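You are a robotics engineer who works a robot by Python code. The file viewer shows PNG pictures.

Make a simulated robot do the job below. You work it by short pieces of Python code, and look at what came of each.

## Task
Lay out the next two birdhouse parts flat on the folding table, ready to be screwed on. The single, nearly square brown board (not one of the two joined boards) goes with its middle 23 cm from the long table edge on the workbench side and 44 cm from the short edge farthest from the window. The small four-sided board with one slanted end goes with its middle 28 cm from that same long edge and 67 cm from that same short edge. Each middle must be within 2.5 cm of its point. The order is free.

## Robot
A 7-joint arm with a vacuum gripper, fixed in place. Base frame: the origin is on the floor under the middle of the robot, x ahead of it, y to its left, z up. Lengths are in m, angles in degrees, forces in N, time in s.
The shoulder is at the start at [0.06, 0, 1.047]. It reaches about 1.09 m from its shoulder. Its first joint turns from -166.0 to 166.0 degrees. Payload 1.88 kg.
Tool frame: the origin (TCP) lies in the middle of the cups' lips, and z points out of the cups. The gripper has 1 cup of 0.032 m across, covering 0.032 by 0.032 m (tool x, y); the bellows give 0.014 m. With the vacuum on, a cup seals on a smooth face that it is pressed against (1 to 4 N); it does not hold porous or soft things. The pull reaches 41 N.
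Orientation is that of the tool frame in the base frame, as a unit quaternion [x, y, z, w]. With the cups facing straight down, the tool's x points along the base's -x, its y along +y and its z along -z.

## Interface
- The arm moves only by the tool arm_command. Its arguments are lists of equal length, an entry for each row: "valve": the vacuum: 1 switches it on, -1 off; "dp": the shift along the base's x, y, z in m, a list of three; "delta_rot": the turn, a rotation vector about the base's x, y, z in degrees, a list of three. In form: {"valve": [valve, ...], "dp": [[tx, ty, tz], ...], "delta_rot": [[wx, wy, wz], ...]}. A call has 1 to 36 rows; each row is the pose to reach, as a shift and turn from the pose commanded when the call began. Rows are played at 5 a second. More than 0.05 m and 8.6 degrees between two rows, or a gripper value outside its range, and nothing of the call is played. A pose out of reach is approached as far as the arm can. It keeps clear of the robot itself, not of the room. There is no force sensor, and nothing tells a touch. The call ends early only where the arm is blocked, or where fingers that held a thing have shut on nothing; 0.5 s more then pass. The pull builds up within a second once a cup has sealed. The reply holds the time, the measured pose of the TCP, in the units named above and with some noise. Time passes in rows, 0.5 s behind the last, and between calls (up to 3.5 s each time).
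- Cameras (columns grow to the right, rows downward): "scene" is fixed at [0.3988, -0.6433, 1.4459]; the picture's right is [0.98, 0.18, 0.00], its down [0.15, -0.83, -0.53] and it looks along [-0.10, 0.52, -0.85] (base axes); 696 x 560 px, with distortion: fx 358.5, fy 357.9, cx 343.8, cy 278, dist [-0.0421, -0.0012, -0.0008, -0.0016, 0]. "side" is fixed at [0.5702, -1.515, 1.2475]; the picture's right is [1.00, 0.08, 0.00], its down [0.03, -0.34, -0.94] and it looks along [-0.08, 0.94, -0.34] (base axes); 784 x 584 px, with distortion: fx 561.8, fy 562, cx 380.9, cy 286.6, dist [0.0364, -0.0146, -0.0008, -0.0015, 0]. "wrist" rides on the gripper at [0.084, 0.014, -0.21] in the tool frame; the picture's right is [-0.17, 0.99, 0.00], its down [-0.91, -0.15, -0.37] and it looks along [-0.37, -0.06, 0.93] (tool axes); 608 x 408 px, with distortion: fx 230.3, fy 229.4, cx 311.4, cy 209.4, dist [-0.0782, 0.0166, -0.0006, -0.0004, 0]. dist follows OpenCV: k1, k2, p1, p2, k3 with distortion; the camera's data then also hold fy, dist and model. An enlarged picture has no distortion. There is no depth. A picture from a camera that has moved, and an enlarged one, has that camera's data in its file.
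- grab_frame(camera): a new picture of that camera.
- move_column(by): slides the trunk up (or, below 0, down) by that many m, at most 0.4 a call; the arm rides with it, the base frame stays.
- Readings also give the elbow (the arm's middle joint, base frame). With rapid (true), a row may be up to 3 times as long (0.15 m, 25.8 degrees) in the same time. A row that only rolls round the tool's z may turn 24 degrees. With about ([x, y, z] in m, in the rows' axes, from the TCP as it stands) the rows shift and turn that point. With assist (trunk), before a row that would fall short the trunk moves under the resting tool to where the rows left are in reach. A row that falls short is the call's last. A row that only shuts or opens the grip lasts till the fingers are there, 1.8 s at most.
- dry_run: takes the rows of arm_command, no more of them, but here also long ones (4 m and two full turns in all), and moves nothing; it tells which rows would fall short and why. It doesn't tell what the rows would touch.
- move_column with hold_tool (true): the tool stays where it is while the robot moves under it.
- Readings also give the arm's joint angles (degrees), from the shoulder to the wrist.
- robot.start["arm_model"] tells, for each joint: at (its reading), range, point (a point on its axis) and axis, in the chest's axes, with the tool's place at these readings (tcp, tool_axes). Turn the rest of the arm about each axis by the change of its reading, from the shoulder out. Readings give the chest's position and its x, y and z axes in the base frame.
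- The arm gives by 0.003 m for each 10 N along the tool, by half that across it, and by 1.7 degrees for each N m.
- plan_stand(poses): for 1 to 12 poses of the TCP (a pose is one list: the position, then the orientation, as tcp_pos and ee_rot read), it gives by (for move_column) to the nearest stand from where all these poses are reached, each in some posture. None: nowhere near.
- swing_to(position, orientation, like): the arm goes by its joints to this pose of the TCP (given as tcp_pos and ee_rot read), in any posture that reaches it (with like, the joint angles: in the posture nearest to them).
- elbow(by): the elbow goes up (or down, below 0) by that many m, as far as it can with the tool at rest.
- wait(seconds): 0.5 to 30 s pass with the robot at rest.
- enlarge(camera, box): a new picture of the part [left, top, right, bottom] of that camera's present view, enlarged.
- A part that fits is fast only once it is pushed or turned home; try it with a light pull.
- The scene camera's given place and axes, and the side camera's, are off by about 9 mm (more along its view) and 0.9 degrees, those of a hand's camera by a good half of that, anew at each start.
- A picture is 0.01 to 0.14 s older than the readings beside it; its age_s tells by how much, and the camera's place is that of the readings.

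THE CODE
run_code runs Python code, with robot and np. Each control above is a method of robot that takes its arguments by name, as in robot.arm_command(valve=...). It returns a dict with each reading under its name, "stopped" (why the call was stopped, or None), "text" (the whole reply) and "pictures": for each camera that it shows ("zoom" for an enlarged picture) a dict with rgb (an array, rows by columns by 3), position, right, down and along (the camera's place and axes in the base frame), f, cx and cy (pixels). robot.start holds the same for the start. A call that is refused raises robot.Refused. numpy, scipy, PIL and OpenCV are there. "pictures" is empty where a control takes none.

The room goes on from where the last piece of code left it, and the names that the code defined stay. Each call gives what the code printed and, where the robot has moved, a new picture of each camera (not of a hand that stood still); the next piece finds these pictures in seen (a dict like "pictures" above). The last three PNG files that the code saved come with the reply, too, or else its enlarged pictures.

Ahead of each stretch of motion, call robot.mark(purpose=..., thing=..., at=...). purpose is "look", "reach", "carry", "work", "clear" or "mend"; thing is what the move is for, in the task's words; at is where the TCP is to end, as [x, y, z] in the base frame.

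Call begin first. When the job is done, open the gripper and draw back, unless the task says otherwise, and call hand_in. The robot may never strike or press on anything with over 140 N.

Request:
begin()

```text
The code runs in /workdir/runs/start0.
time: 0.0
tcp_pos: [0.484, 0.0946, 0.9718]
ee_rot: [0.0, 1.0, 0.0, -0.001]
joint angles: [-12.5, -4.2, 20.3, 102.1, -20.2, 72.8, -7.8]
elbow: [0.1342, 0.0177, 1.4242]
trunk travel left (down, up): [-0.49, 0.1]
chest position: [0.0008, 0.0005, 1.0472]
chest axes: [[1.0, 0.0, -0.0002], [0.0, 1.0, -0.0005], [0.0002, 0.0005, 1.0]]
at 0 s; pictures: scene, wrist, side
```

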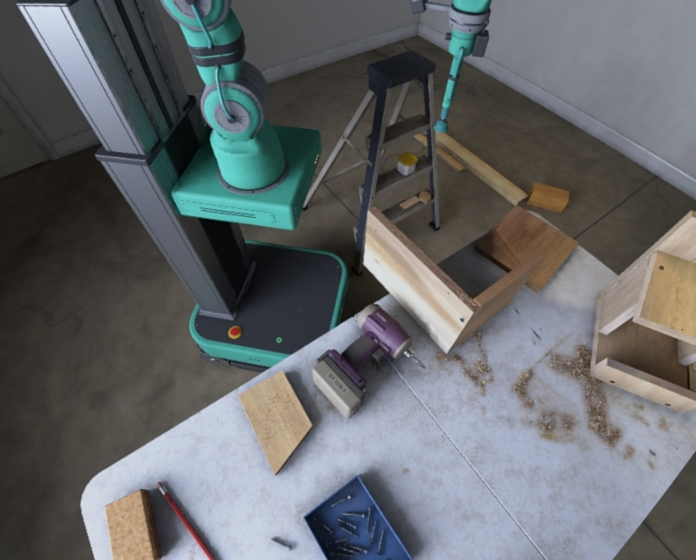

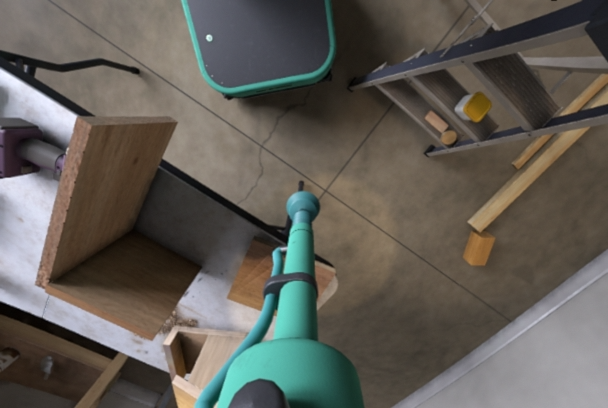

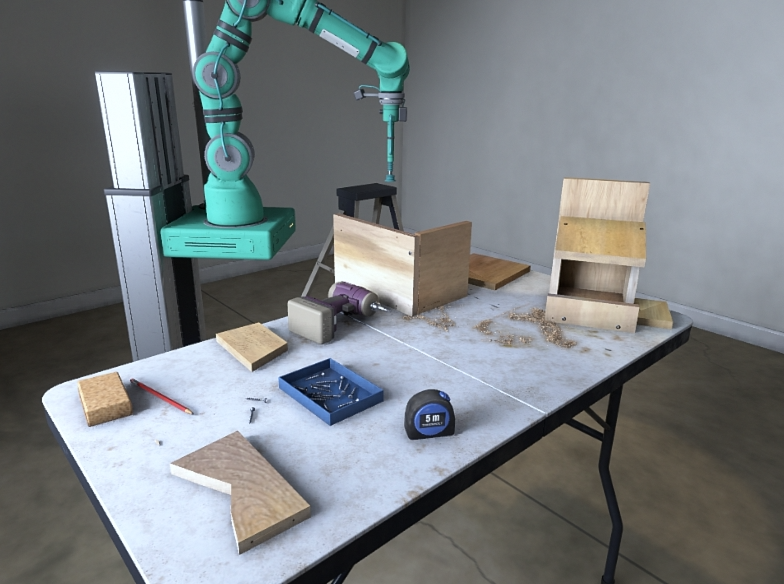

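```python
from PIL import Image
import cv2
print(robot.start.keys())
for k,v in robot.start.items():
    if k not in ('pictures',): print(k, v)
P0=robot.start['pictures']
for c,p in P0.items():
    print(c,{k:v for k,v in p.items() if k!='rgb'})
    Image.fromarray(p['rgb']).resize((p['rgb'].shape[1]*2,p['rgb'].shape[0]*2),Image.LANCZOS).save(f'{c}0.png')
```

```text
dict_keys(['stopped', 'text', 'time', 'tcp_pos', 'ee_rot', 'joint angles', 'elbow', 'trunk travel left (down, up)', 'chest position', 'chest axes', 'pictures', 'arm_model'])
stopped None
text time: 0.0
tcp_pos: [0.484, 0.0946, 0.9718]
ee_rot: [0.0, 1.0, 0.0, -0.001]
joint angles: [-12.5, -4.2, 20.3, 102.1, -20.2, 72.8, -7.8]
elbow: [0.1342, 0.0177, 1.4242]
trunk travel left (down, up): [-0.49, 0.1]
chest position: [0.0008, 0.0005, 1.0472]
chest axes: [[1.0, 0.0, -0.0002], [0.0, 1.0, -0.0005], [0.0002, 0.0005, 1.0]]
time 0.0
tcp_pos [0.484, 0.0946, 0.9718]
ee_rot [0.0, 1.0, 0.0, -0.001]
joint angles [-12.5, -4.2, 20.3, 102.1, -20.2, 72.8, -7.8]
elbow [0.1342, 0.0177, 1.4242]
trunk travel left (down, up) [-0.49, 0.1]
chest position [0.0008, 0.0005, 1.0472]
chest axes [[1.0, 0.0, -0.0002], [0.0, 1.0, -0.0005], [0.0002, 0.0005, 1.0]]
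arm_model {'at': [-12.45, -4.19, 20.28, 102.06, -20.24, 72.81, -7.8], 'range': [[-164.0, 164.0], [-84.0, 118.0], [-26.0, 95.0], [2.0, 147.0], [-164.0, 164.0], [-164.0, 164.0], [-172.0, 172.0]], 'point': [[0.0598, -0.0004, -0.1724], [0.0597, -0.0005, 0.0006], [0.0456, -0.0037, 0.1983], [0.1363, 0.0162, 0.3779], [0.2599, 0.0435, 0.355], [0.4838, 0.093, 0.2324], [0.4838, 0.0931, 0.1624]], 'axis': [[0.0002, 0.0005, -1.0], [-0.2156, 0.9765, 0.0004], [-0.2156, 0.9765, 0.0004], [-0.2156, 0.9765, 0.0004], [0.8611, 0.1903, -0.4715], [0.1176, 0.8582, -0.4997], [0.0002, 0.0005, -1.0]], 'slides': [False, False, False, False, False, False, False], 'tcp': [0.4839, 0.0932, -0.0736], 'tool_axes': [[-1.0, 0.0, -0.0002], [0.0, 1.0, 0.0005], [0.0002, 0.0005, -1.0]]}
scene {'position': array([ 0.3988, -0.6433,  1.4459]), 'right': array([0.9836, 0.1804, 0.    ]), 'down': array([ 0.1528, -0.8332, -0.5315]), 'along': array([-0.0959,  0.5228, -0.8471]), 'f': 358.5, 'cx': 343.8, 'cy': 278.0, 'fy': 357.9, 'dist': array([-0.0421, -0.0012, -0.0008, -0.0016,  0.    ]), 'model': 'radial', 'age_s': 0.05}
wrist {'position': array([0.4007, 0.1089, 1.1826]), 'right': array([ 0.1653,  0.9863, -0.0014]), 'down': array([ 0.9135, -0.1527,  0.3771]), 'along': array([ 0.3717, -0.0636, -0.9262]), 'f': 230.3, 'cx': 311.4, 'cy': 209.4, 'fy': 229.4, 'dist': array([-0.0782,  0.0166, -0.0006, -0.0004,  0.    ]), 'model': 'radial', 'age_s': 0.046}
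side {'position': array([ 0.5702, -1.515 ,  1.2475]), 'right': array([0.9966, 0.0818, 0.    ]), 'down': array([ 0.0281, -0.3428, -0.939 ]), 'along': array([-0.0769,  0.9358, -0.3439]), 'f': 561.8, 'cx': 380.9, 'cy': 286.6, 'fy': 562.0, 'dist': array([ 0.0364, -0.0146, -0.0008, -0.0015,  0.    ]), 'model': 'radial', 'age_s': 0.029}
at 0 s; pictures: scene0.png, wrist0.png, side0.png
```

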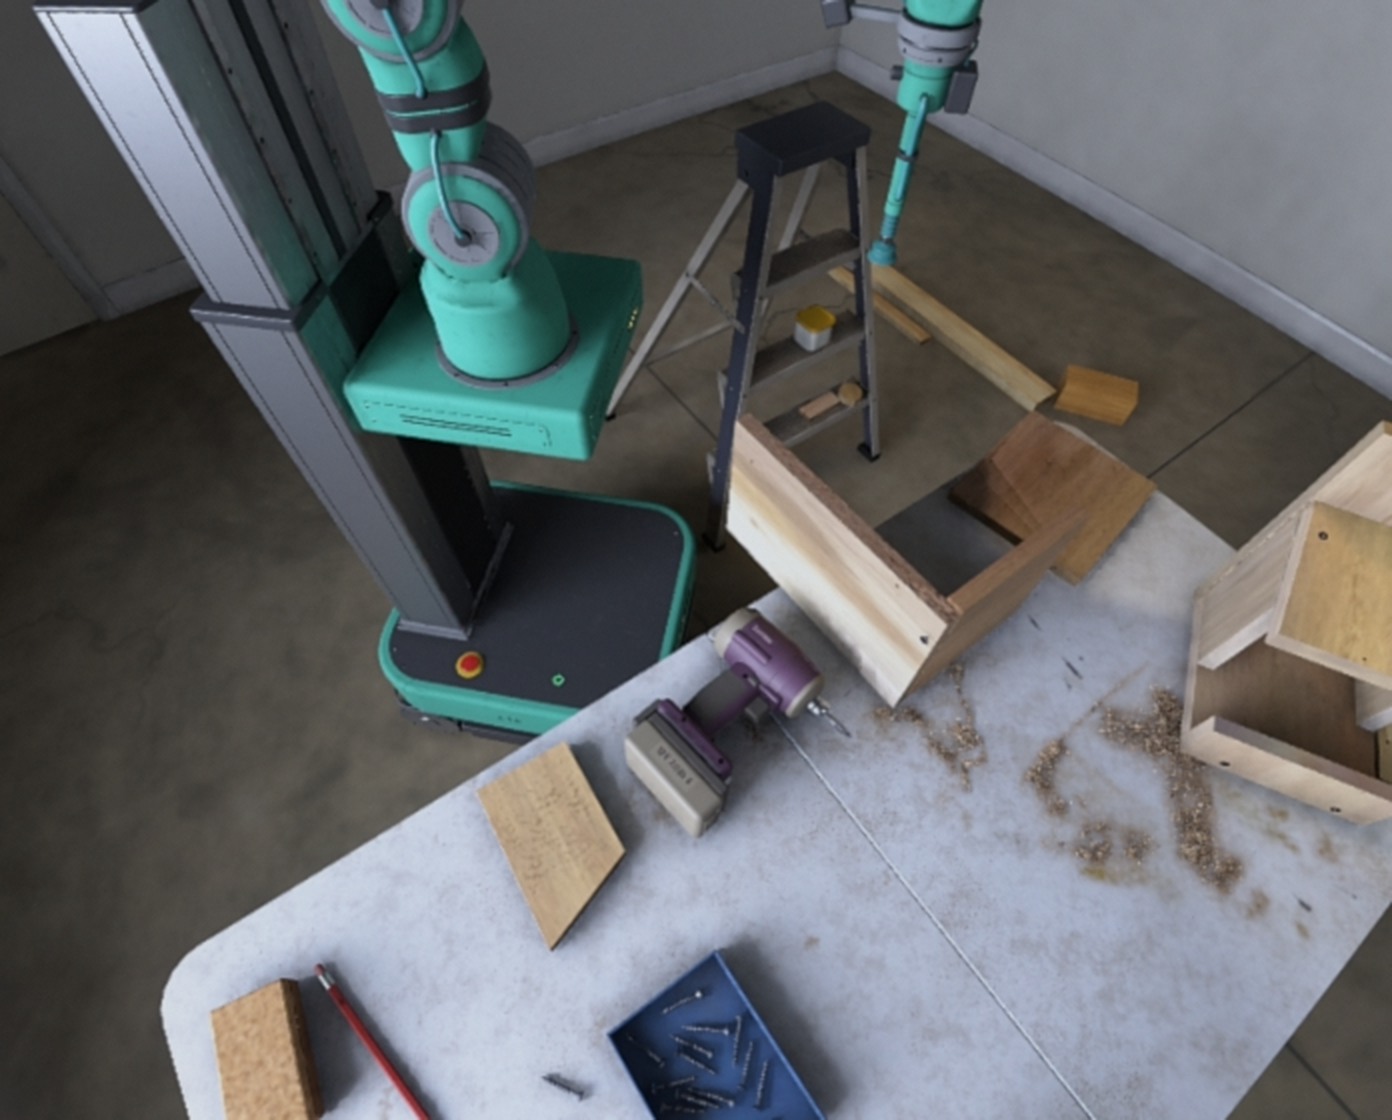

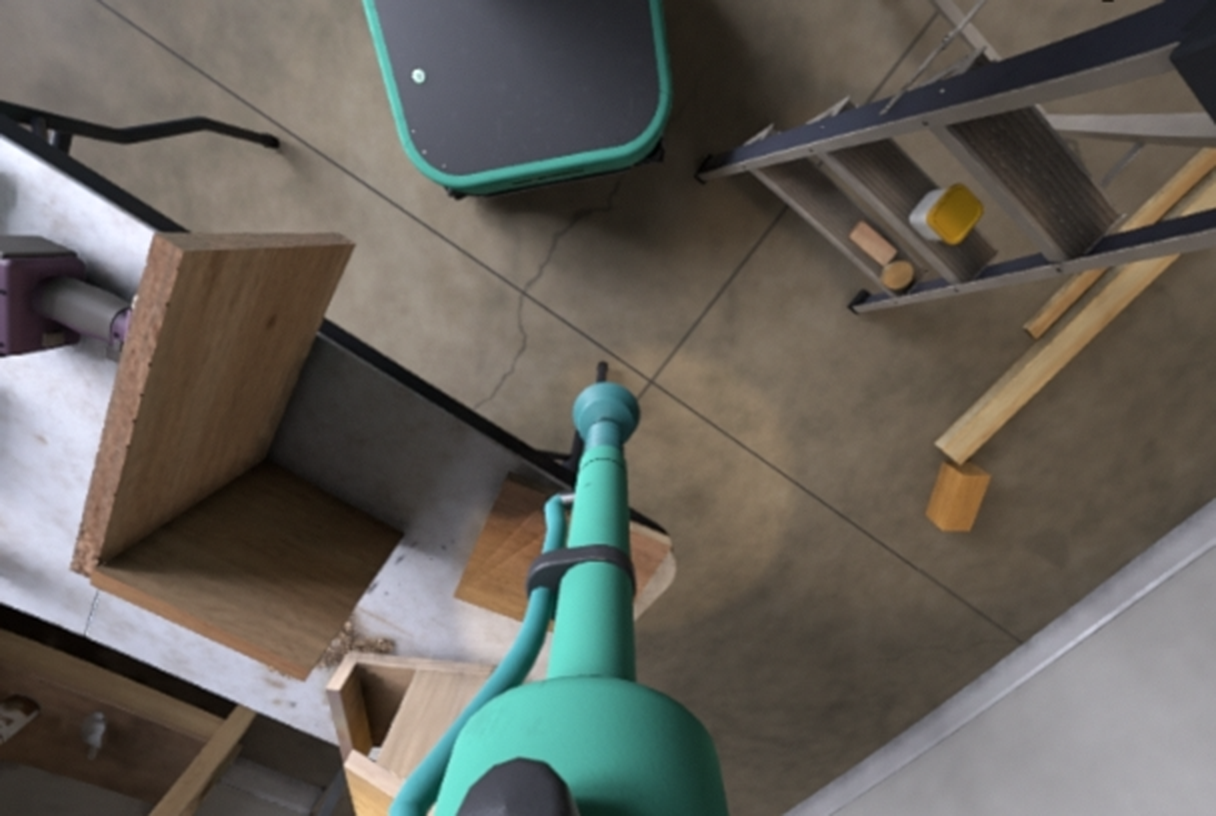

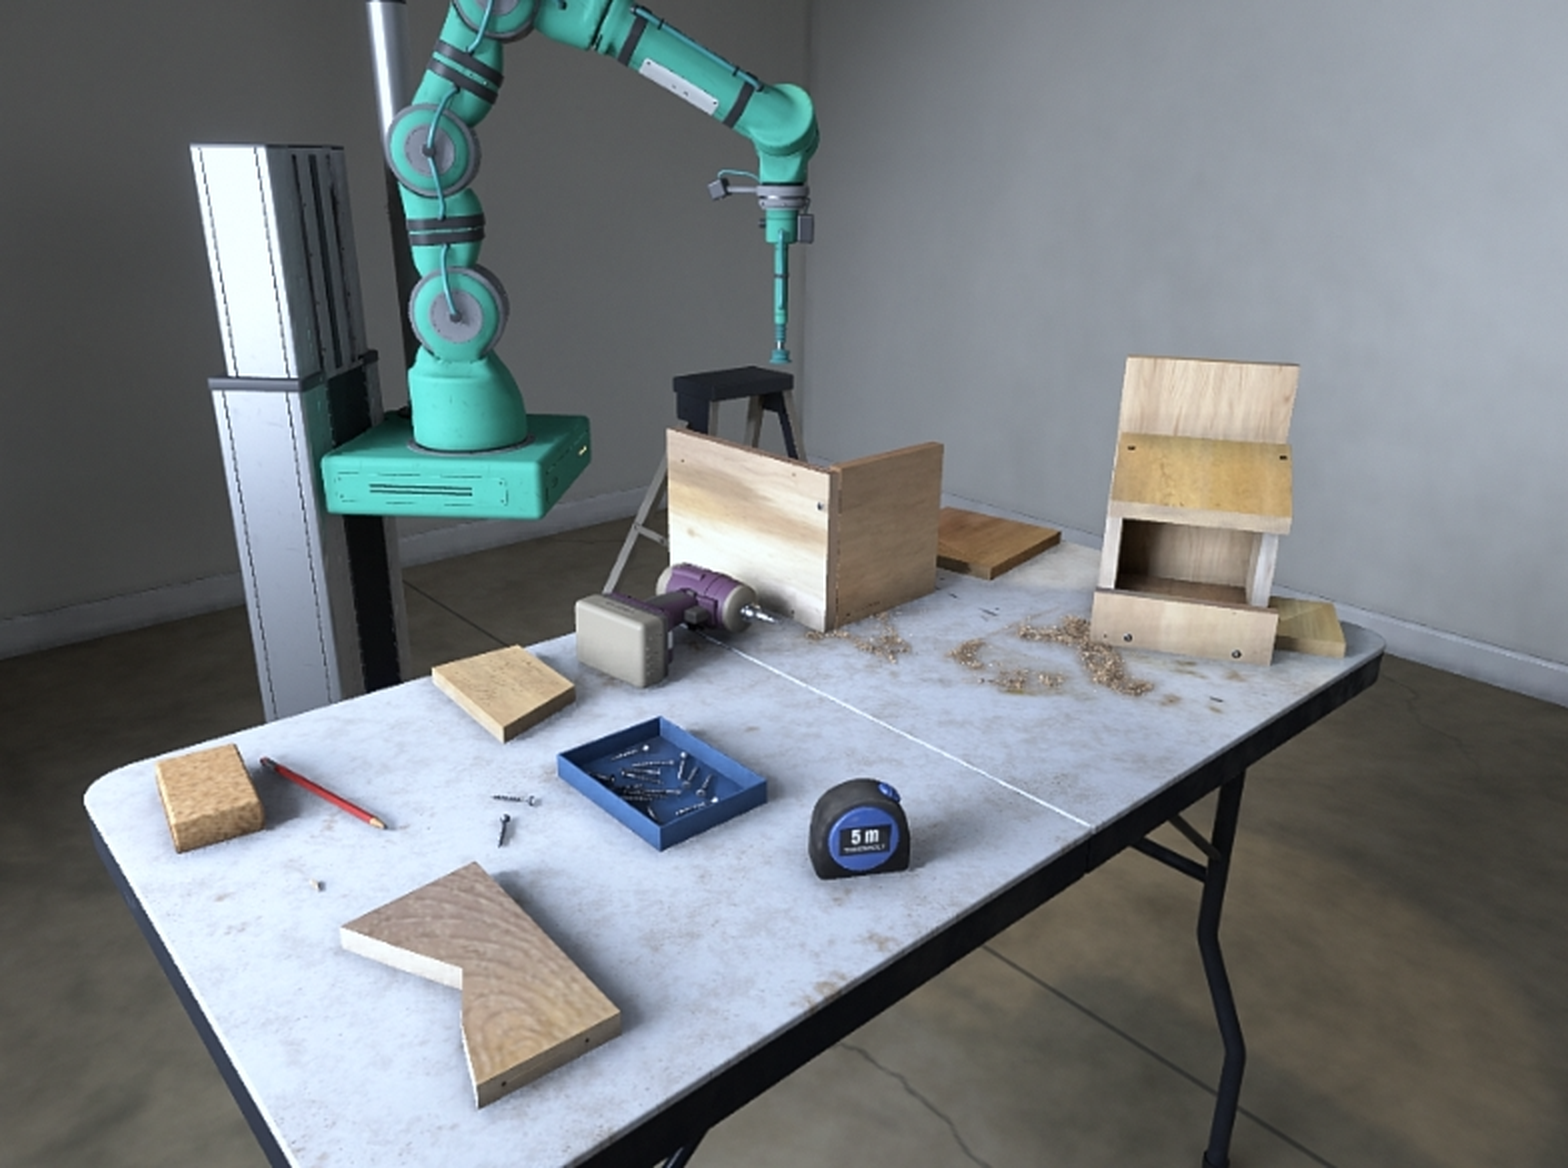

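```python
def enl(cam,box,name):
    r=robot.enlarge(camera=cam,box=box)
    p=r['pictures']['zoom']
    Image.fromarray(p['rgb']).save(name+'.png')
    print(name,p['rgb'].shape,{k:v for k,v in p.items() if k!='rgb'})
    return p
Z={}
Z['a']=enl('side',[600,260,720,360],'a')
Z['b']=enl('side',[440,220,560,310],'b')
Z['c']=enl('side',[195,300,315,390],'c')
```

```text
a (585, 784, 3) {'position': array([ 0.5702, -1.515 ,  1.2475]), 'right': array([0.9966, 0.0818, 0.    ]), 'down': array([ 0.0281, -0.3428, -0.939 ]), 'along': array([-0.0769,  0.9358, -0.3439]), 'f': 3299.9, 'cx': -1236.9, 'cy': 155.2, 'age_s': 0.029}
b (585, 784, 3) {'position': array([ 0.5702, -1.515 ,  1.2475]), 'right': array([0.9966, 0.0818, 0.    ]), 'down': array([ 0.0281, -0.3428, -0.939 ]), 'along': array([-0.0769,  0.9358, -0.3439]), 'f': 3655.5, 'cx': -382.0, 'cy': 432.5, 'age_s': 0.029}
c (585, 784, 3) {'position': array([ 0.5702, -1.515 ,  1.2475]), 'right': array([0.9966, 0.0818, 0.    ]), 'down': array([ 0.0281, -0.3428, -0.939 ]), 'along': array([-0.0769,  0.9358, -0.3439]), 'f': 3658.8, 'cx': 1208.1, 'cy': -87.3, 'age_s': 0.029}
at 0 s; pictures: a.png, b.png, c.png
```

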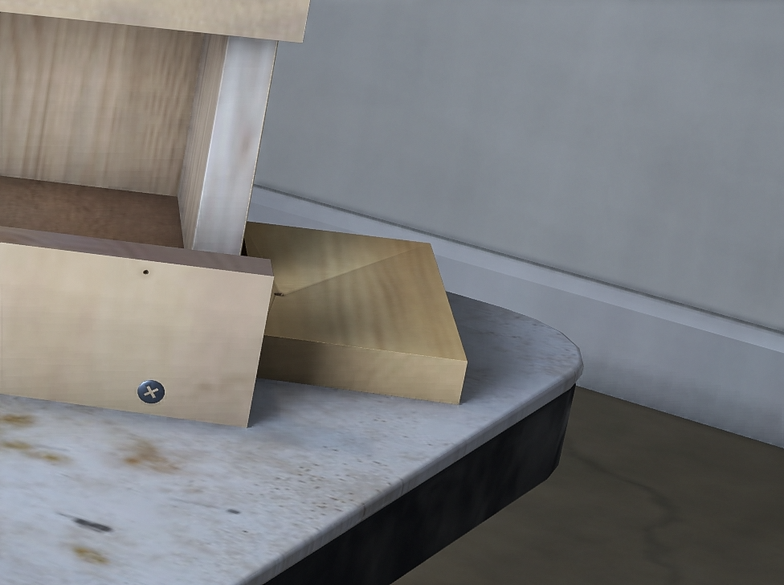

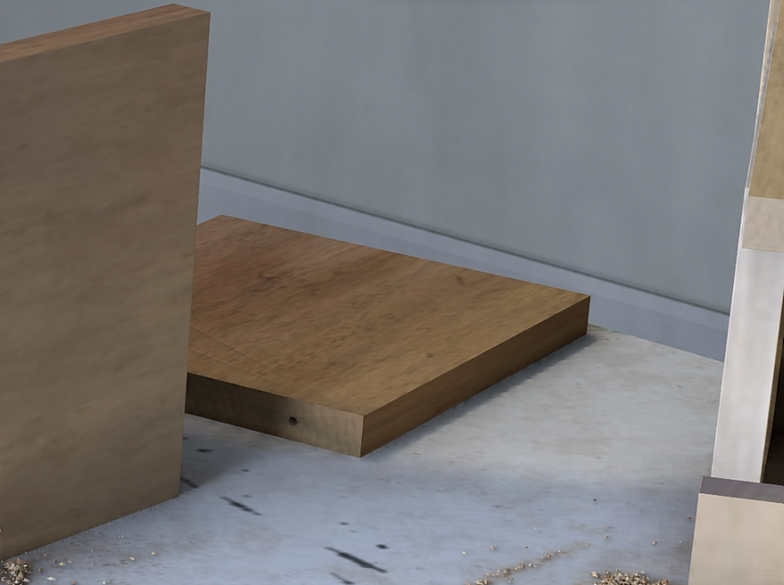

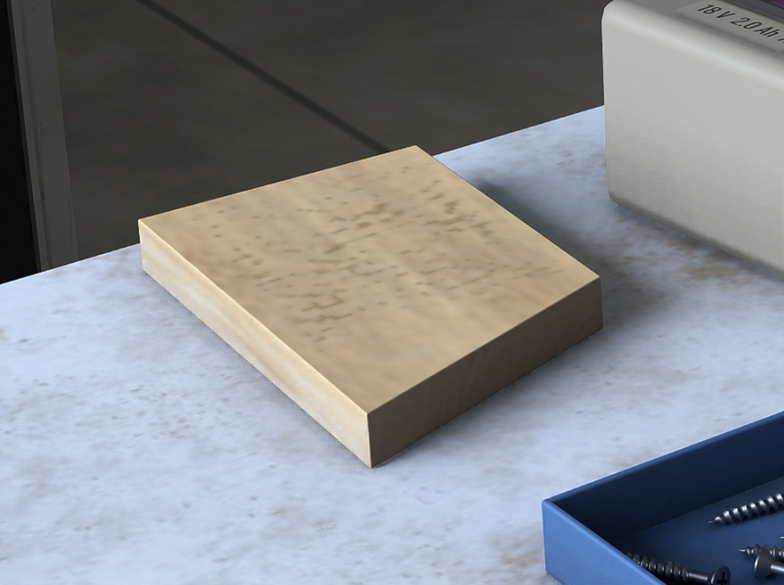

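```python
Z['d']=enl('scene',[215,360,345,485],'d')
Z['e']=enl('scene',[455,190,600,310],'e')
Z['f']=enl('scene',[340,190,560,370],'f')
```

```text
d (562, 696, 3) {'position': array([ 0.3988, -0.6433,  1.4459]), 'right': array([0.9836, 0.1804, 0.    ]), 'down': array([ 0.1528, -0.8332, -0.5315]), 'along': array([-0.0959,  0.5228, -0.8471]), 'f': 1556.3, 'cx': 629.7, 'cy': -357.5, 'age_s': 0.05}
e (562, 696, 3) {'position': array([ 0.3988, -0.6433,  1.4459]), 'right': array([0.9836, 0.1804, 0.    ]), 'down': array([ 0.1528, -0.8332, -0.5315]), 'along': array([-0.0959,  0.5228, -0.8471]), 'f': 1630.1, 'cx': -506.5, 'cy': 411.5, 'age_s': 0.05}
f (562, 696, 3) {'position': array([ 0.3988, -0.6433,  1.4459]), 'right': array([0.9836, 0.1804, 0.    ]), 'down': array([ 0.1528, -0.8332, -0.5315]), 'along': array([-0.0959,  0.5228, -0.8471]), 'f': 1093.6, 'cx': 16.3, 'cy': 274.1, 'age_s': 0.05}
at 0 s; pictures: d.png, e.png, f.png
```

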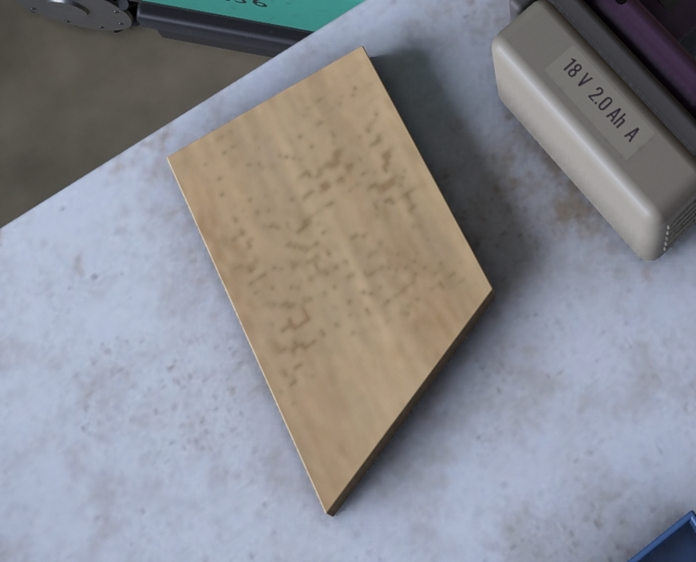

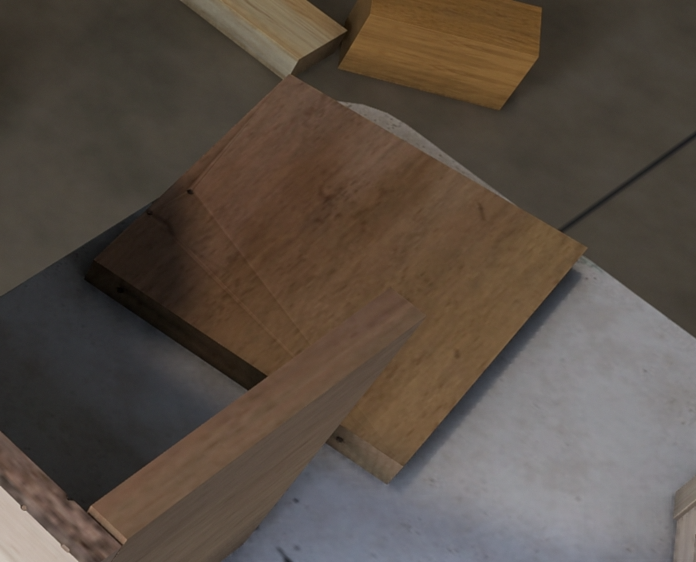

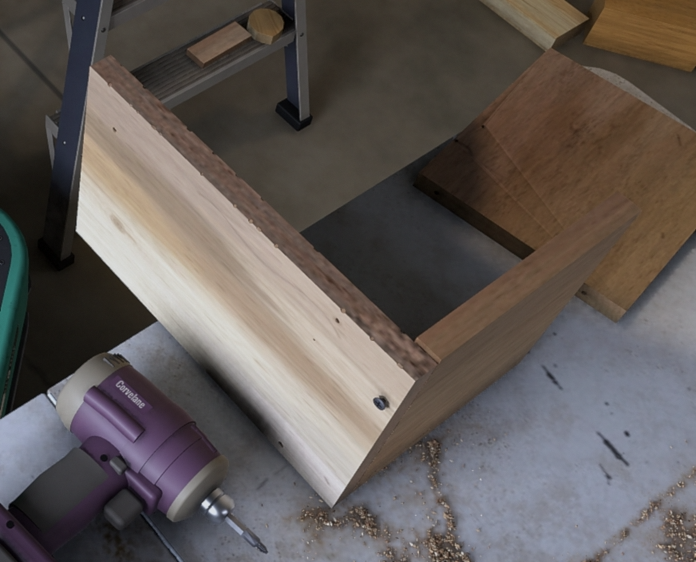

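```python
def ray(p,uv):
    u,v=uv
    if 'dist' in p and p.get('dist') is not None:
        K=np.array([[p['f'],0,p['cx']],[0,p.get('fy',p['f']),p['cy']],[0,0,1.]])
        x,y=cv2.undistortPointsIter(np.array([[[u,v]]],float),K,np.array(p['dist'],float),None,None,(3,100,1e-10))[0,0]
    else:
        x=(u-p['cx'])/p['f']; y=(v-p['cy'])/p.get('fy',p['f'])
    d=p['along']+x*p['right']+y*p['down']
    return np.array(p['position']),d/np.linalg.norm(d)
def onz(p,uv,z):
    o,d=ray(p,uv); return o+d*(z-o[2])/d[2]
def tri(*obs):
    A=np.zeros((3,3));b=np.zeros(3);R=[]
    for p,uv in obs:
        o,d=ray(p,uv);M=np.eye(3)-np.outer(d,d);A+=M;b+=M@o;R.append((o,M))
    X=np.linalg.solve(A,b)
    return X,[round(float(np.linalg.norm(M@(X-o))),4) for o,M in R]
def proj(p,X):
    X=np.atleast_2d(X)-p['position']
    z=X@p['along'];x=X@p['right']/z;y=X@p['down']/z
    if p.get('dist') is not None:
        k1,k2,p1,p2,k3=p['dist'];r2=x*x+y*y;g=1+k1*r2+k2*r2*r2+k3*r2**3
        x,y=x*g+2*p1*x*y+p2*(r2+2*x*x),y*g+p1*(r2+2*y*y)+2*p2*x*y
    return np.stack([p['cx']+p['f']*x,p['cy']+p.get('fy',p['f'])*y],-1)
np.set_printoptions(precision=4,suppress=True)
pairs={'t1':(('d',(167,158)),('c',(139,220))),'t2':(('d',(363,46)),('c',(416,146))),'t3':(('d',(492,290)),('c',(600,277))),'t4':(('d',(327,513)),('c',(368,413))),
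't4b':(('d',(333,516)),('c',(372,468))),
's1':(('e',(291,75)),('b',(221,214))),'s2':(('e',(587,248)),('b',(590,296))),'s3':(('e',(403,466)),('b',(363,416))),'s3b':(('e',(389,484)),('b',(361,457))),
'L1':(('e',(424,316)),('b',(210,12))),'L2':(('e',(392,287)),('b',(174,4)))}
for k,v in pairs.items():
    print(k,tri(*[(Z[a],uv) for a,uv in v]))
print(proj(P0['scene'],robot.start['tcp_pos']),proj(P0['side'],robot.start['tcp_pos']),proj(P0['wrist'],robot.start['tcp_pos']))
Z['g']=enl('scene',[405,70,485,150],'g')
Z['h']=enl('side',[350,120,430,200],'h')
Z['i']=enl('wrist',[0,260,220,408],'i')
```

```text
t1 (array([ 0.1662, -0.5173,  0.7687]), [0.0089, 0.0089])
t2 (array([ 0.2357, -0.4557,  0.7699]), [0.0089, 0.0089])
t3 (array([ 0.3158, -0.5435,  0.7693]), [0.0076, 0.0076])
t4 (array([ 0.2718, -0.6323,  0.7681]), [0.0076, 0.0076])
t4b (array([ 0.2715, -0.6325,  0.7511]), [0.0075, 0.0075])
s1 (array([0.7128, 0.059 , 0.7824]), [0.0039, 0.0039])
s2 (array([ 0.8581, -0.0317,  0.7769]), [0.0025, 0.0025])
s3 (array([ 0.7495, -0.1831,  0.7753]), [0.0039, 0.0039])
s3b (array([ 0.7501, -0.1835,  0.7589]), [0.0042, 0.0042])
L1 (array([ 0.6781, -0.2276,  0.9416]), [0.0025, 0.0025])
L2 (array([ 0.6667, -0.2163,  0.942 ]), [0.0032, 0.0032])
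[[442.2413 119.1768]] [[396.8839 183.2042]] [[311.36   208.1733]]
g (562, 696, 3) {'position': array([ 0.3988, -0.6433,  1.4459]), 'right': array([0.9836, 0.1804, 0.    ]), 'down': array([ 0.1528, -0.8332, -0.5315]), 'along': array([-0.0959,  0.5228, -0.8471]), 'f': 2402.2, 'cx': -343.8, 'cy': 1426.7, 'age_s': 0.05}
h (585, 784, 3) {'position': array([ 0.5702, -1.515 ,  1.2475]), 'right': array([0.9966, 0.0818, 0.    ]), 'down': array([ 0.0281, -0.3428, -0.939 ]), 'along': array([-0.0769,  0.9358, -0.3439]), 'f': 4130.8, 'cx': 324.9, 'cy': 1220.2, 'age_s': 0.029}
i (410, 608, 3) {'position': array([0.4007, 0.1089, 1.1826]), 'right': array([ 0.1653,  0.9863, -0.0014]), 'down': array([ 0.9135, -0.1527,  0.3771]), 'along': array([ 0.3717, -0.0636, -0.9262]), 'f': 561.1, 'cx': 834.1, 'cy': -124.8, 'age_s': 0.046}
at 0 s; pictures: g.png, h.png, i.png
```

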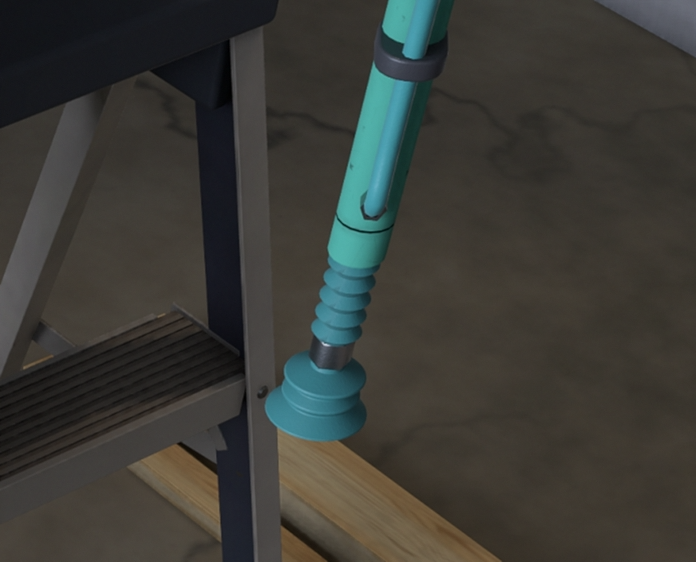

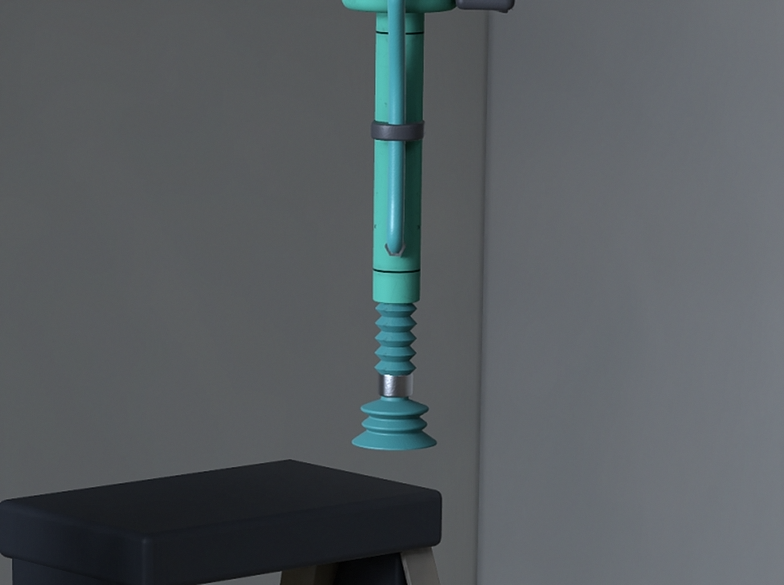

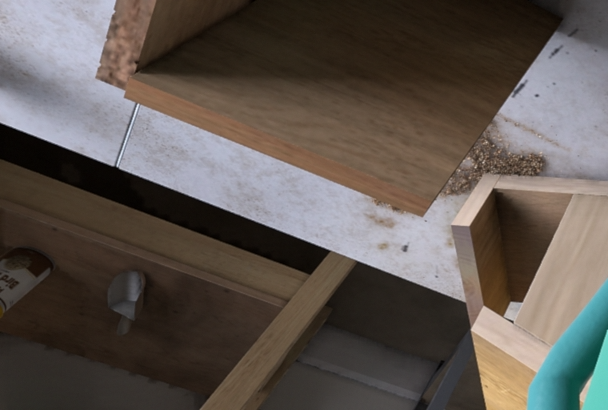

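```python
Z['j']=enl('wrist',[20,100,200,220],'j')
Z['k']=enl('wrist',[20,220,220,354],'k')
Z['l']=enl('wrist',[200,180,380,320],'l')
```

```text
j (410, 608, 3) {'position': array([0.4007, 0.1089, 1.1826]), 'right': array([ 0.1653,  0.9863, -0.0014]), 'down': array([ 0.9135, -0.1527,  0.3771]), 'along': array([ 0.3717, -0.0636, -0.9262]), 'f': 677.8, 'cx': 941.7, 'cy': 364.3, 'age_s': 0.046}
k (410, 608, 3) {'position': array([0.4007, 0.1089, 1.1826]), 'right': array([ 0.1653,  0.9863, -0.0014]), 'down': array([ 0.9135, -0.1527,  0.3771]), 'along': array([ 0.3717, -0.0636, -0.9262]), 'f': 614.0, 'cx': 854.6, 'cy': -23.4, 'age_s': 0.046}
l (410, 608, 3) {'position': array([0.4007, 0.1089, 1.1826]), 'right': array([ 0.1653,  0.9863, -0.0014]), 'down': array([ 0.9135, -0.1527,  0.3771]), 'along': array([ 0.3717, -0.0636, -0.9262]), 'f': 649.4, 'cx': 367.3, 'cy': 84.7, 'age_s': 0.046}
at 0 s; pictures: j.png, k.png, l.png
```

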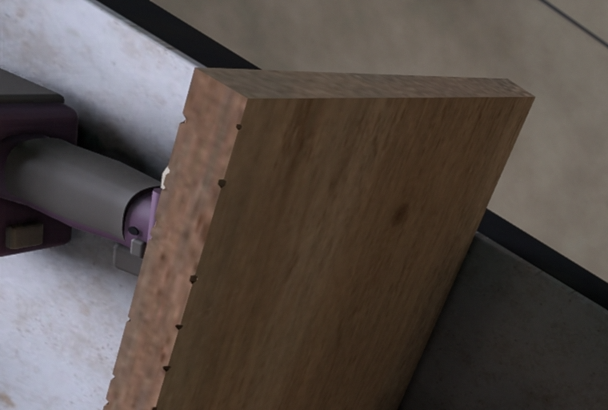

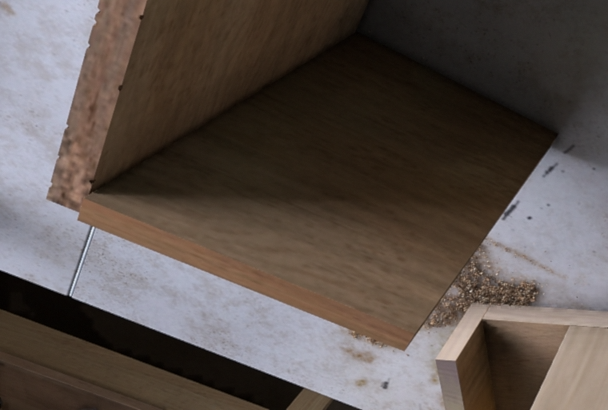

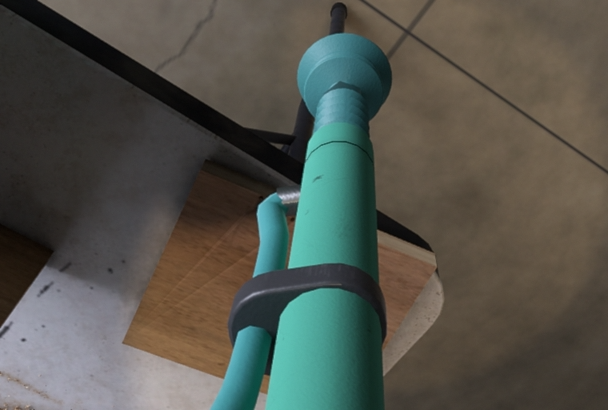

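```python
Z['m']=enl('side',[320,200,490,327],'m')
Z['n']=enl('side',[500,165,700,345],'n')
Z['o']=enl('side',[235,340,395,440],'o')
```

```text
m (585, 784, 3) {'position': array([ 0.5702, -1.515 ,  1.2475]), 'right': array([0.9966, 0.0818, 0.    ]), 'down': array([ 0.0281, -0.3428, -0.939 ]), 'along': array([-0.0769,  0.9358, -0.3439]), 'f': 2589.0, 'cx': 280.7, 'cy': 398.6, 'age_s': 0.029}
n (585, 784, 3) {'position': array([ 0.5702, -1.515 ,  1.2475]), 'right': array([0.9966, 0.0818, 0.    ]), 'down': array([ 0.0281, -0.3428, -0.939 ]), 'along': array([-0.0769,  0.9358, -0.3439]), 'f': 1830.3, 'cx': -317.5, 'cy': 394.6, 'age_s': 0.029}
o (585, 784, 3) {'position': array([ 0.5702, -1.515 ,  1.2475]), 'right': array([0.9966, 0.0818, 0.    ]), 'down': array([ 0.0281, -0.3428, -0.939 ]), 'along': array([-0.0769,  0.9358, -0.3439]), 'f': 2761.8, 'cx': 714.5, 'cy': -214.9, 'age_s': 0.029}
at 0 s; pictures: m.png, n.png, o.png
```

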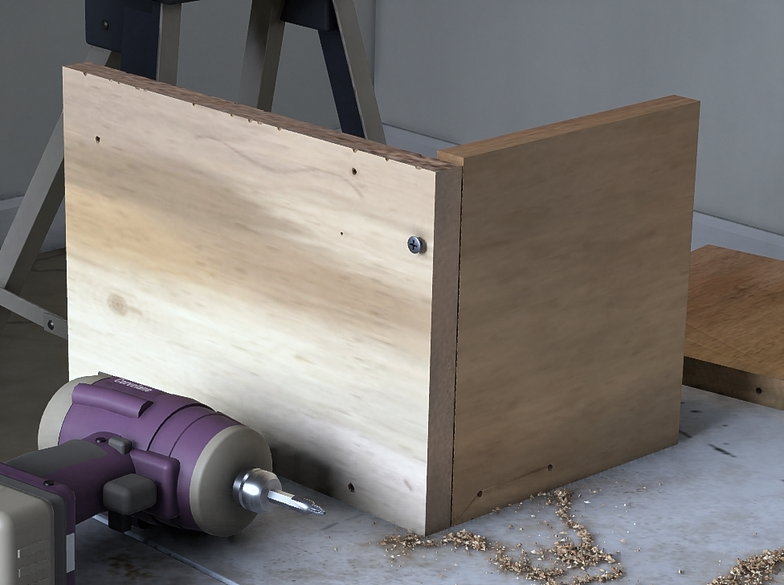

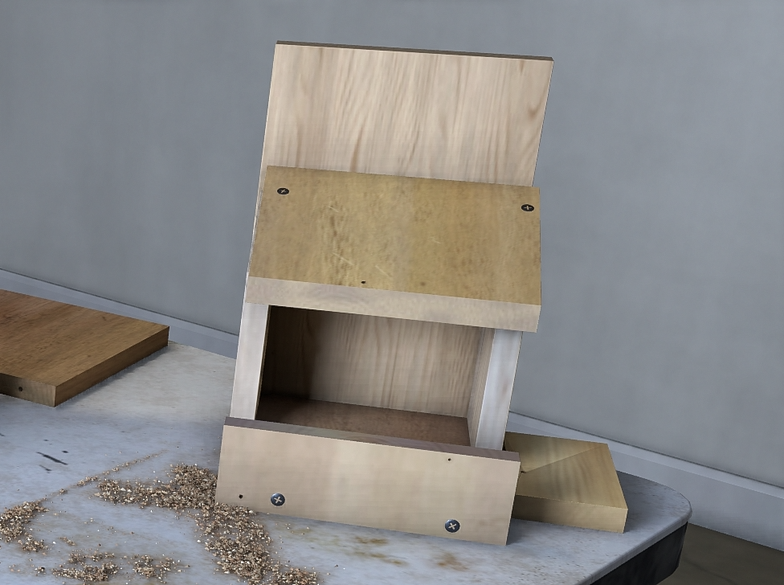

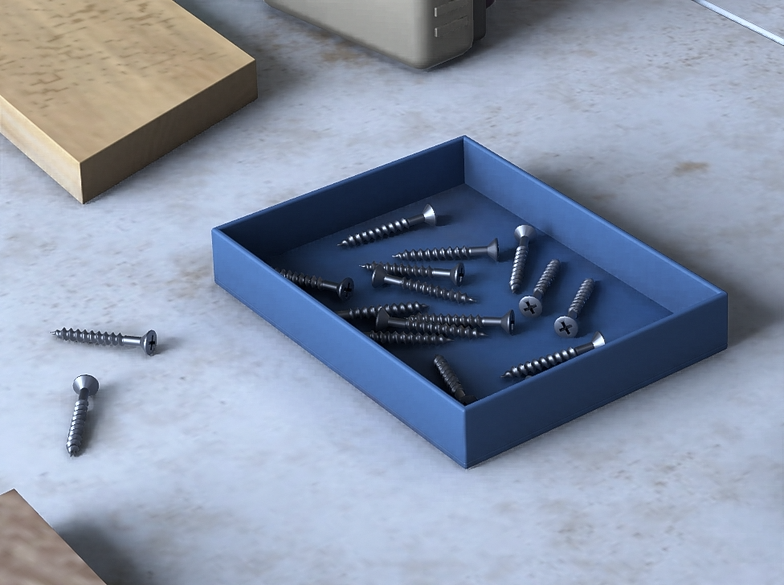

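```python
Z['p']=enl('scene',[500,200,696,420],'p')
Z['q']=enl('scene',[260,455,420,560],'q')
Z['r']=enl('scene',[70,440,230,560],'r')
```

```text
p (562, 696, 3) {'position': array([ 0.3988, -0.6433,  1.4459]), 'right': array([0.9836, 0.1804, 0.    ]), 'down': array([ 0.1528, -0.8332, -0.5315]), 'along': array([-0.0959,  0.5228, -0.8471]), 'f': 861.9, 'cx': -248.2, 'cy': 197.1, 'age_s': 0.05}
q (562, 696, 3) {'position': array([ 0.3988, -0.6433,  1.4459]), 'right': array([0.9836, 0.1804, 0.    ]), 'down': array([ 0.1528, -0.8332, -0.5315]), 'along': array([-0.0959,  0.5228, -0.8471]), 'f': 1509.6, 'cx': 362.5, 'cy': -712.1, 'age_s': 0.05}
r (562, 696, 3) {'position': array([ 0.3988, -0.6433,  1.4459]), 'right': array([0.9836, 0.1804, 0.    ]), 'down': array([ 0.1528, -0.8332, -0.5315]), 'along': array([-0.0959,  0.5228, -0.8471]), 'f': 1427.9, 'cx': 1154.4, 'cy': -644.8, 'age_s': 0.05}
at 0 s; pictures: p.png, q.png, r.png
```

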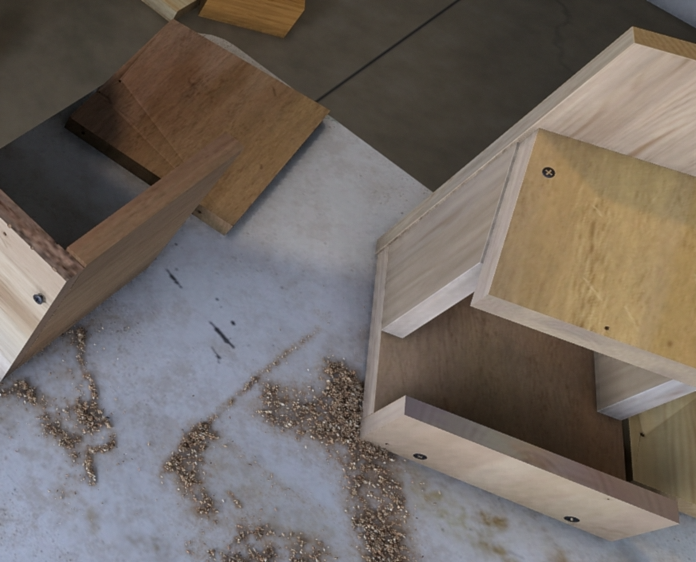

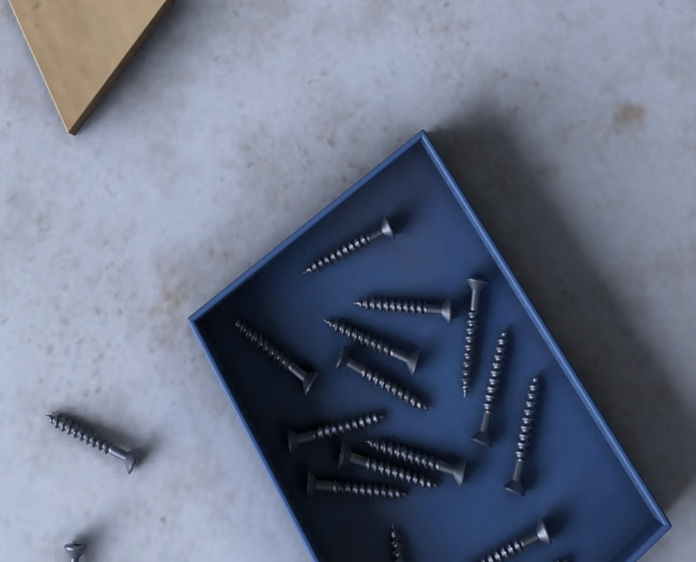

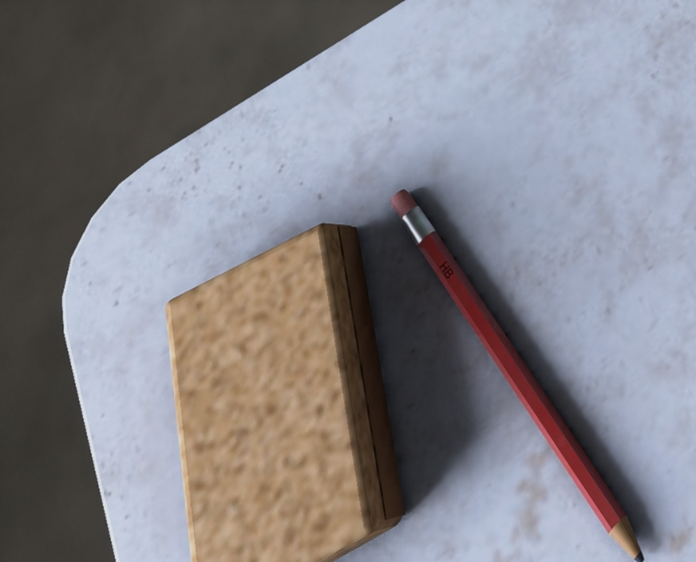

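```python
from scipy.optimize import least_squares
from scipy.spatial.transform import Rotation as Rot
CAM={**{k:'side' for k in 'abchmno'},**{k:'scene' for k in 'defgpqr'},**{k:'wrist' for k in 'ijkl'}}
for c in P0: Z[c+'0']=P0[c]; CAM[c+'0']=c
OBS=dict(pairs)
OBS={k:list(v) for k,v in OBS.items()}
OBS['s1'].append(('l',(437,267))); OBS['s3'].append(('l',(122,343)))
OBS['s4']=[('e',(92,259)),('l',(200,169))]
OBS['L1']+= [('k',(405,351))]; OBS['L2']+=[('k',(414,334))]
OBS['L3']=[('f',(91,66)),('m',(62,66)),('j',(195,68))]
OBS['L4']=[('f',(111,55)),('m',(86,62)),('j',(247,98))]
OBS['L5']=[('f',(416,380)),('m',(436,170)),('k',(47,198))]
OBS['L6']=[('f',(333,508)),('m',(425,536))]
OBS['L7']=[('f',(76,231)),('j',(507,79))]
OBS['h1']=[('f',(114,129)),('m',(97,139))]
OBS['h2']=[('f',(338,320)),('m',(354,171))]
OBS['h3']=[('f',(281,444)),('m',(351,488))]
OBS['b1']=[('p',(548,172)),('n',(283,191))]
OBS['b2']=[('p',(606,328)),('n',(363,282))]
OBS['b3']=[('p',(420,456)),('n',(278,499))]
OBS['b4']=[('p',(571,519)),('n',(452,526))]
OBS['b5']=[('p',(635,42)),('n',(276,44))]
OBS['b6']=[('p',(405,414)),('n',(224,425)),('k',(436,360))]
OBS['b7']=[('p',(679,523)),('n',(520,461))]
OBS['y1']=[('q',(422,130)),('o',(465,136))]
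OBS['y2']=[('q',(189,319)),('o',(212,230))]
OBS['y3']=[('q',(671,525)),('o',(728,293))]
OBS['spot']=[('q',(629,114)),('o',(690,168))]
OBS['cup0']=[('g',(316,410)),('h',(394.5,443)),('l',(344.5,80))]
KNOWN={'cup0':np.array(robot.start['tcp_pos'])}
LEVEL={'table':['t4b','s3b','L6','L7','spot'],'ttop':['t1','t2','t3','t4'],'stop':['s1','s2','s3','s4'],'tray':['y1','y2','y3'],'Ltop':['L3','L4','L5'],'Lt2':['L1','L2']}
VERT=[('L5','L6'),('L3','L7')]
cn=['scene','side','wrist']
def corr(p,d):
    q=dict(p);R=np.stack([p['right'],p['down'],p['along']],1)
    u,_,vt=np.linalg.svd(R);R=u@vt
    q['position']=p['position']+R@d[:3]
    R2=R@Rot.from_rotvec(d[3:]).as_matrix()
    q['right'],q['down'],q['along']=R2.T
    return q
def BA(verbose=True):
    global D,X,covD
    names=list(OBS)
    X0=np.array([tri(*[(Z[a],uv) for a,uv in OBS[n]])[0] if len(OBS[n])>1 else KNOWN[n] for n in names])
    used={a for n in names for a,_ in OBS[n]}
    def res(x,show=False):
        d={c:x[6*i:6*i+6] for i,c in enumerate(cn)}
        Xs=dict(zip(names,x[18:].reshape(-1,3)))
        C={a:corr(Z[a],d[CAM[a]]) for a in used}
        r=[]
        for c in cn:
            s=0.55 if c=='wrist' else 1
            r+=list(d[c]/(s*np.array([.005,.005,.008,*[np.radians(.55)]*3])))
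        for n in names:
            for a,uv in OBS[n]:
                e=proj(C[a],Xs[n])[0]-uv
                r+=list(e/1.3)
                if show and np.abs(e).max()>2.5: print('  res',n,a,e)
        for n,v in KNOWN.items(): r+=list((Xs[n]-v)/0.0008)
        for g,l in LEVEL.items():
            z=np.array([Xs[n][2] for n in l]); r+=list((z-z.mean())/0.0005)
        for a,b in VERT: r+=list((Xs[a]-Xs[b])[:2]/0.002)
        return np.array(r)
    s=least_squares(res,np.r_[np.zeros(18),X0.ravel()],loss='soft_l1',f_scale=2,x_scale=0.01)
    res(s.x,True)
    D={c:s.x[6*i:6*i+6] for i,c in enumerate(cn)}
    X=dict(zip(names,s.x[18:].reshape(-1,3)))
    sd=np.sqrt(np.diag(np.linalg.inv(s.jac.T@s.jac)))
    print('cost',s.cost)
    for c in cn: print(c,D[c][:3],np.degrees(D[c][3:]))
    if verbose:
        for i,n in enumerate(names): print(n,X[n],sd[18+3*i:21+3*i])
def C(a): return corr(Z[a],D[CAM[a]])
BA()
```

```text
cost 14.940599376633465
scene [-0.0022  0.0007 -0.0048] [ 1.1212  0.1291 -0.0478]
side [-0.0002  0.0014  0.0038] [-0.1904  0.7159 -0.1936]
wrist [0.0053 0.0019 0.0013] [ 0.4085  0.5506 -0.196 ]
t1 [ 0.1669 -0.5016  0.7568] [0.0022 0.0028 0.0016]
t2 [ 0.2372 -0.4379  0.7566] [0.0019 0.0026 0.0016]
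t3 [ 0.3189 -0.5288  0.7568] [0.0019 0.0028 0.0016]
t4 [ 0.2741 -0.6199  0.7569] [0.0021 0.0032 0.0016]
t4b [ 0.2739 -0.6198  0.7395] [0.0021 0.0032 0.0016]
s1 [0.7357 0.1189 0.7565] [0.0016 0.0016 0.0015]
s2 [0.8845 0.0132 0.7564] [0.0021 0.002  0.0015]
s3 [ 0.7685 -0.1497  0.7565] [0.0017 0.0017 0.0015]
s3b [ 0.7692 -0.1498  0.7394] [0.0018 0.002  0.0015]
L1 [ 0.6941 -0.1979  0.928 ] [0.0014 0.0017 0.0011]
L2 [ 0.6822 -0.1862  0.9282] [0.0014 0.0016 0.0011]
s4 [ 0.6184 -0.0439  0.7565] [0.0013 0.0014 0.0015]
L3 [ 0.3548 -0.1387  0.9246] [0.0011 0.0015 0.001 ]
L4 [ 0.3665 -0.1262  0.9244] [0.0011 0.0014 0.001 ]
L5 [ 0.5608 -0.3366  0.9249] [0.0014 0.0021 0.0011]
L6 [ 0.5611 -0.3371  0.7394] [0.0015 0.0022 0.0016]
L7 [ 0.3546 -0.1396  0.7394] [0.0013 0.0016 0.0016]
h1 [ 0.376  -0.1594  0.8897] [0.0012 0.0022 0.0014]
h2 [ 0.5212 -0.2988  0.9137] [0.0013 0.0022 0.0013]
h3 [ 0.5226 -0.3005  0.7487] [0.0014 0.0023 0.0017]
b1 [ 0.9167 -0.1776  0.9234] [0.0024 0.0025 0.0016]
b2 [ 0.9503 -0.283   0.8867] [0.0026 0.0025 0.0016]
b3 [ 0.8955 -0.3445  0.75  ] [0.0025 0.0026 0.0019]
b4 [ 1.0018 -0.3744  0.7477] [0.0029 0.0028 0.002 ]
b5 [ 0.9078 -0.1433  1.0248] [0.0024 0.0026 0.0015]
b6 [ 0.8567 -0.3335  0.7989] [0.0023 0.0024 0.0016]
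b7 [ 1.0342 -0.383   0.7988] [0.003  0.0028 0.0019]
y1 [ 0.4136 -0.5939  0.7608] [0.0019 0.003  0.0016]
y2 [ 0.3366 -0.6714  0.7608] [0.0021 0.0033 0.0016]
y3 [ 0.5198 -0.6992  0.7609] [0.0021 0.0034 0.0016]
spot [ 0.497  -0.5713  0.7392] [0.0019 0.0029 0.0016]
cup0 [0.4838 0.0943 0.9718] [0.0008 0.0008 0.0008]
at 0 s; pictures: none, as the robot has not moved
```

```python
def enl2(k,cam,box):
    Z[k]=enl(cam,box,k); CAM[k]=cam
enl2('s','scene',[530,225,650,321])
enl2('t','scene',[546,440,696,560])
enl2('u','side',[470,340,660,480])
```

```text
s (562, 696, 3) {'position': array([ 0.3988, -0.6433,  1.4459]), 'right': array([0.9836, 0.1804, 0.    ]), 'down': array([ 0.1528, -0.8332, -0.5315]), 'along': array([-0.0959,  0.5228, -0.8471]), 'f': 1922.5, 'cx': -1013.0, 'cy': 307.4, 'age_s': 0.05}
t (562, 696, 3) {'position': array([ 0.3988, -0.6433,  1.4459]), 'right': array([0.9836, 0.1804, 0.    ]), 'down': array([ 0.1528, -0.8332, -0.5315]), 'along': array([-0.0959,  0.5228, -0.8471]), 'f': 1383.1, 'cx': -802.4, 'cy': -641.2, 'age_s': 0.05}
u (585, 784, 3) {'position': array([ 0.5702, -1.515 ,  1.2475]), 'right': array([0.9966, 0.0818, 0.    ]), 'down': array([ 0.0281, -0.3428, -0.939 ]), 'along': array([-0.0769,  0.9358, -0.3439]), 'f': 2335.2, 'cx': -369.6, 'cy': -218.4, 'age_s': 0.029}
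at 0 s; pictures: s.png, t.png, u.png
```

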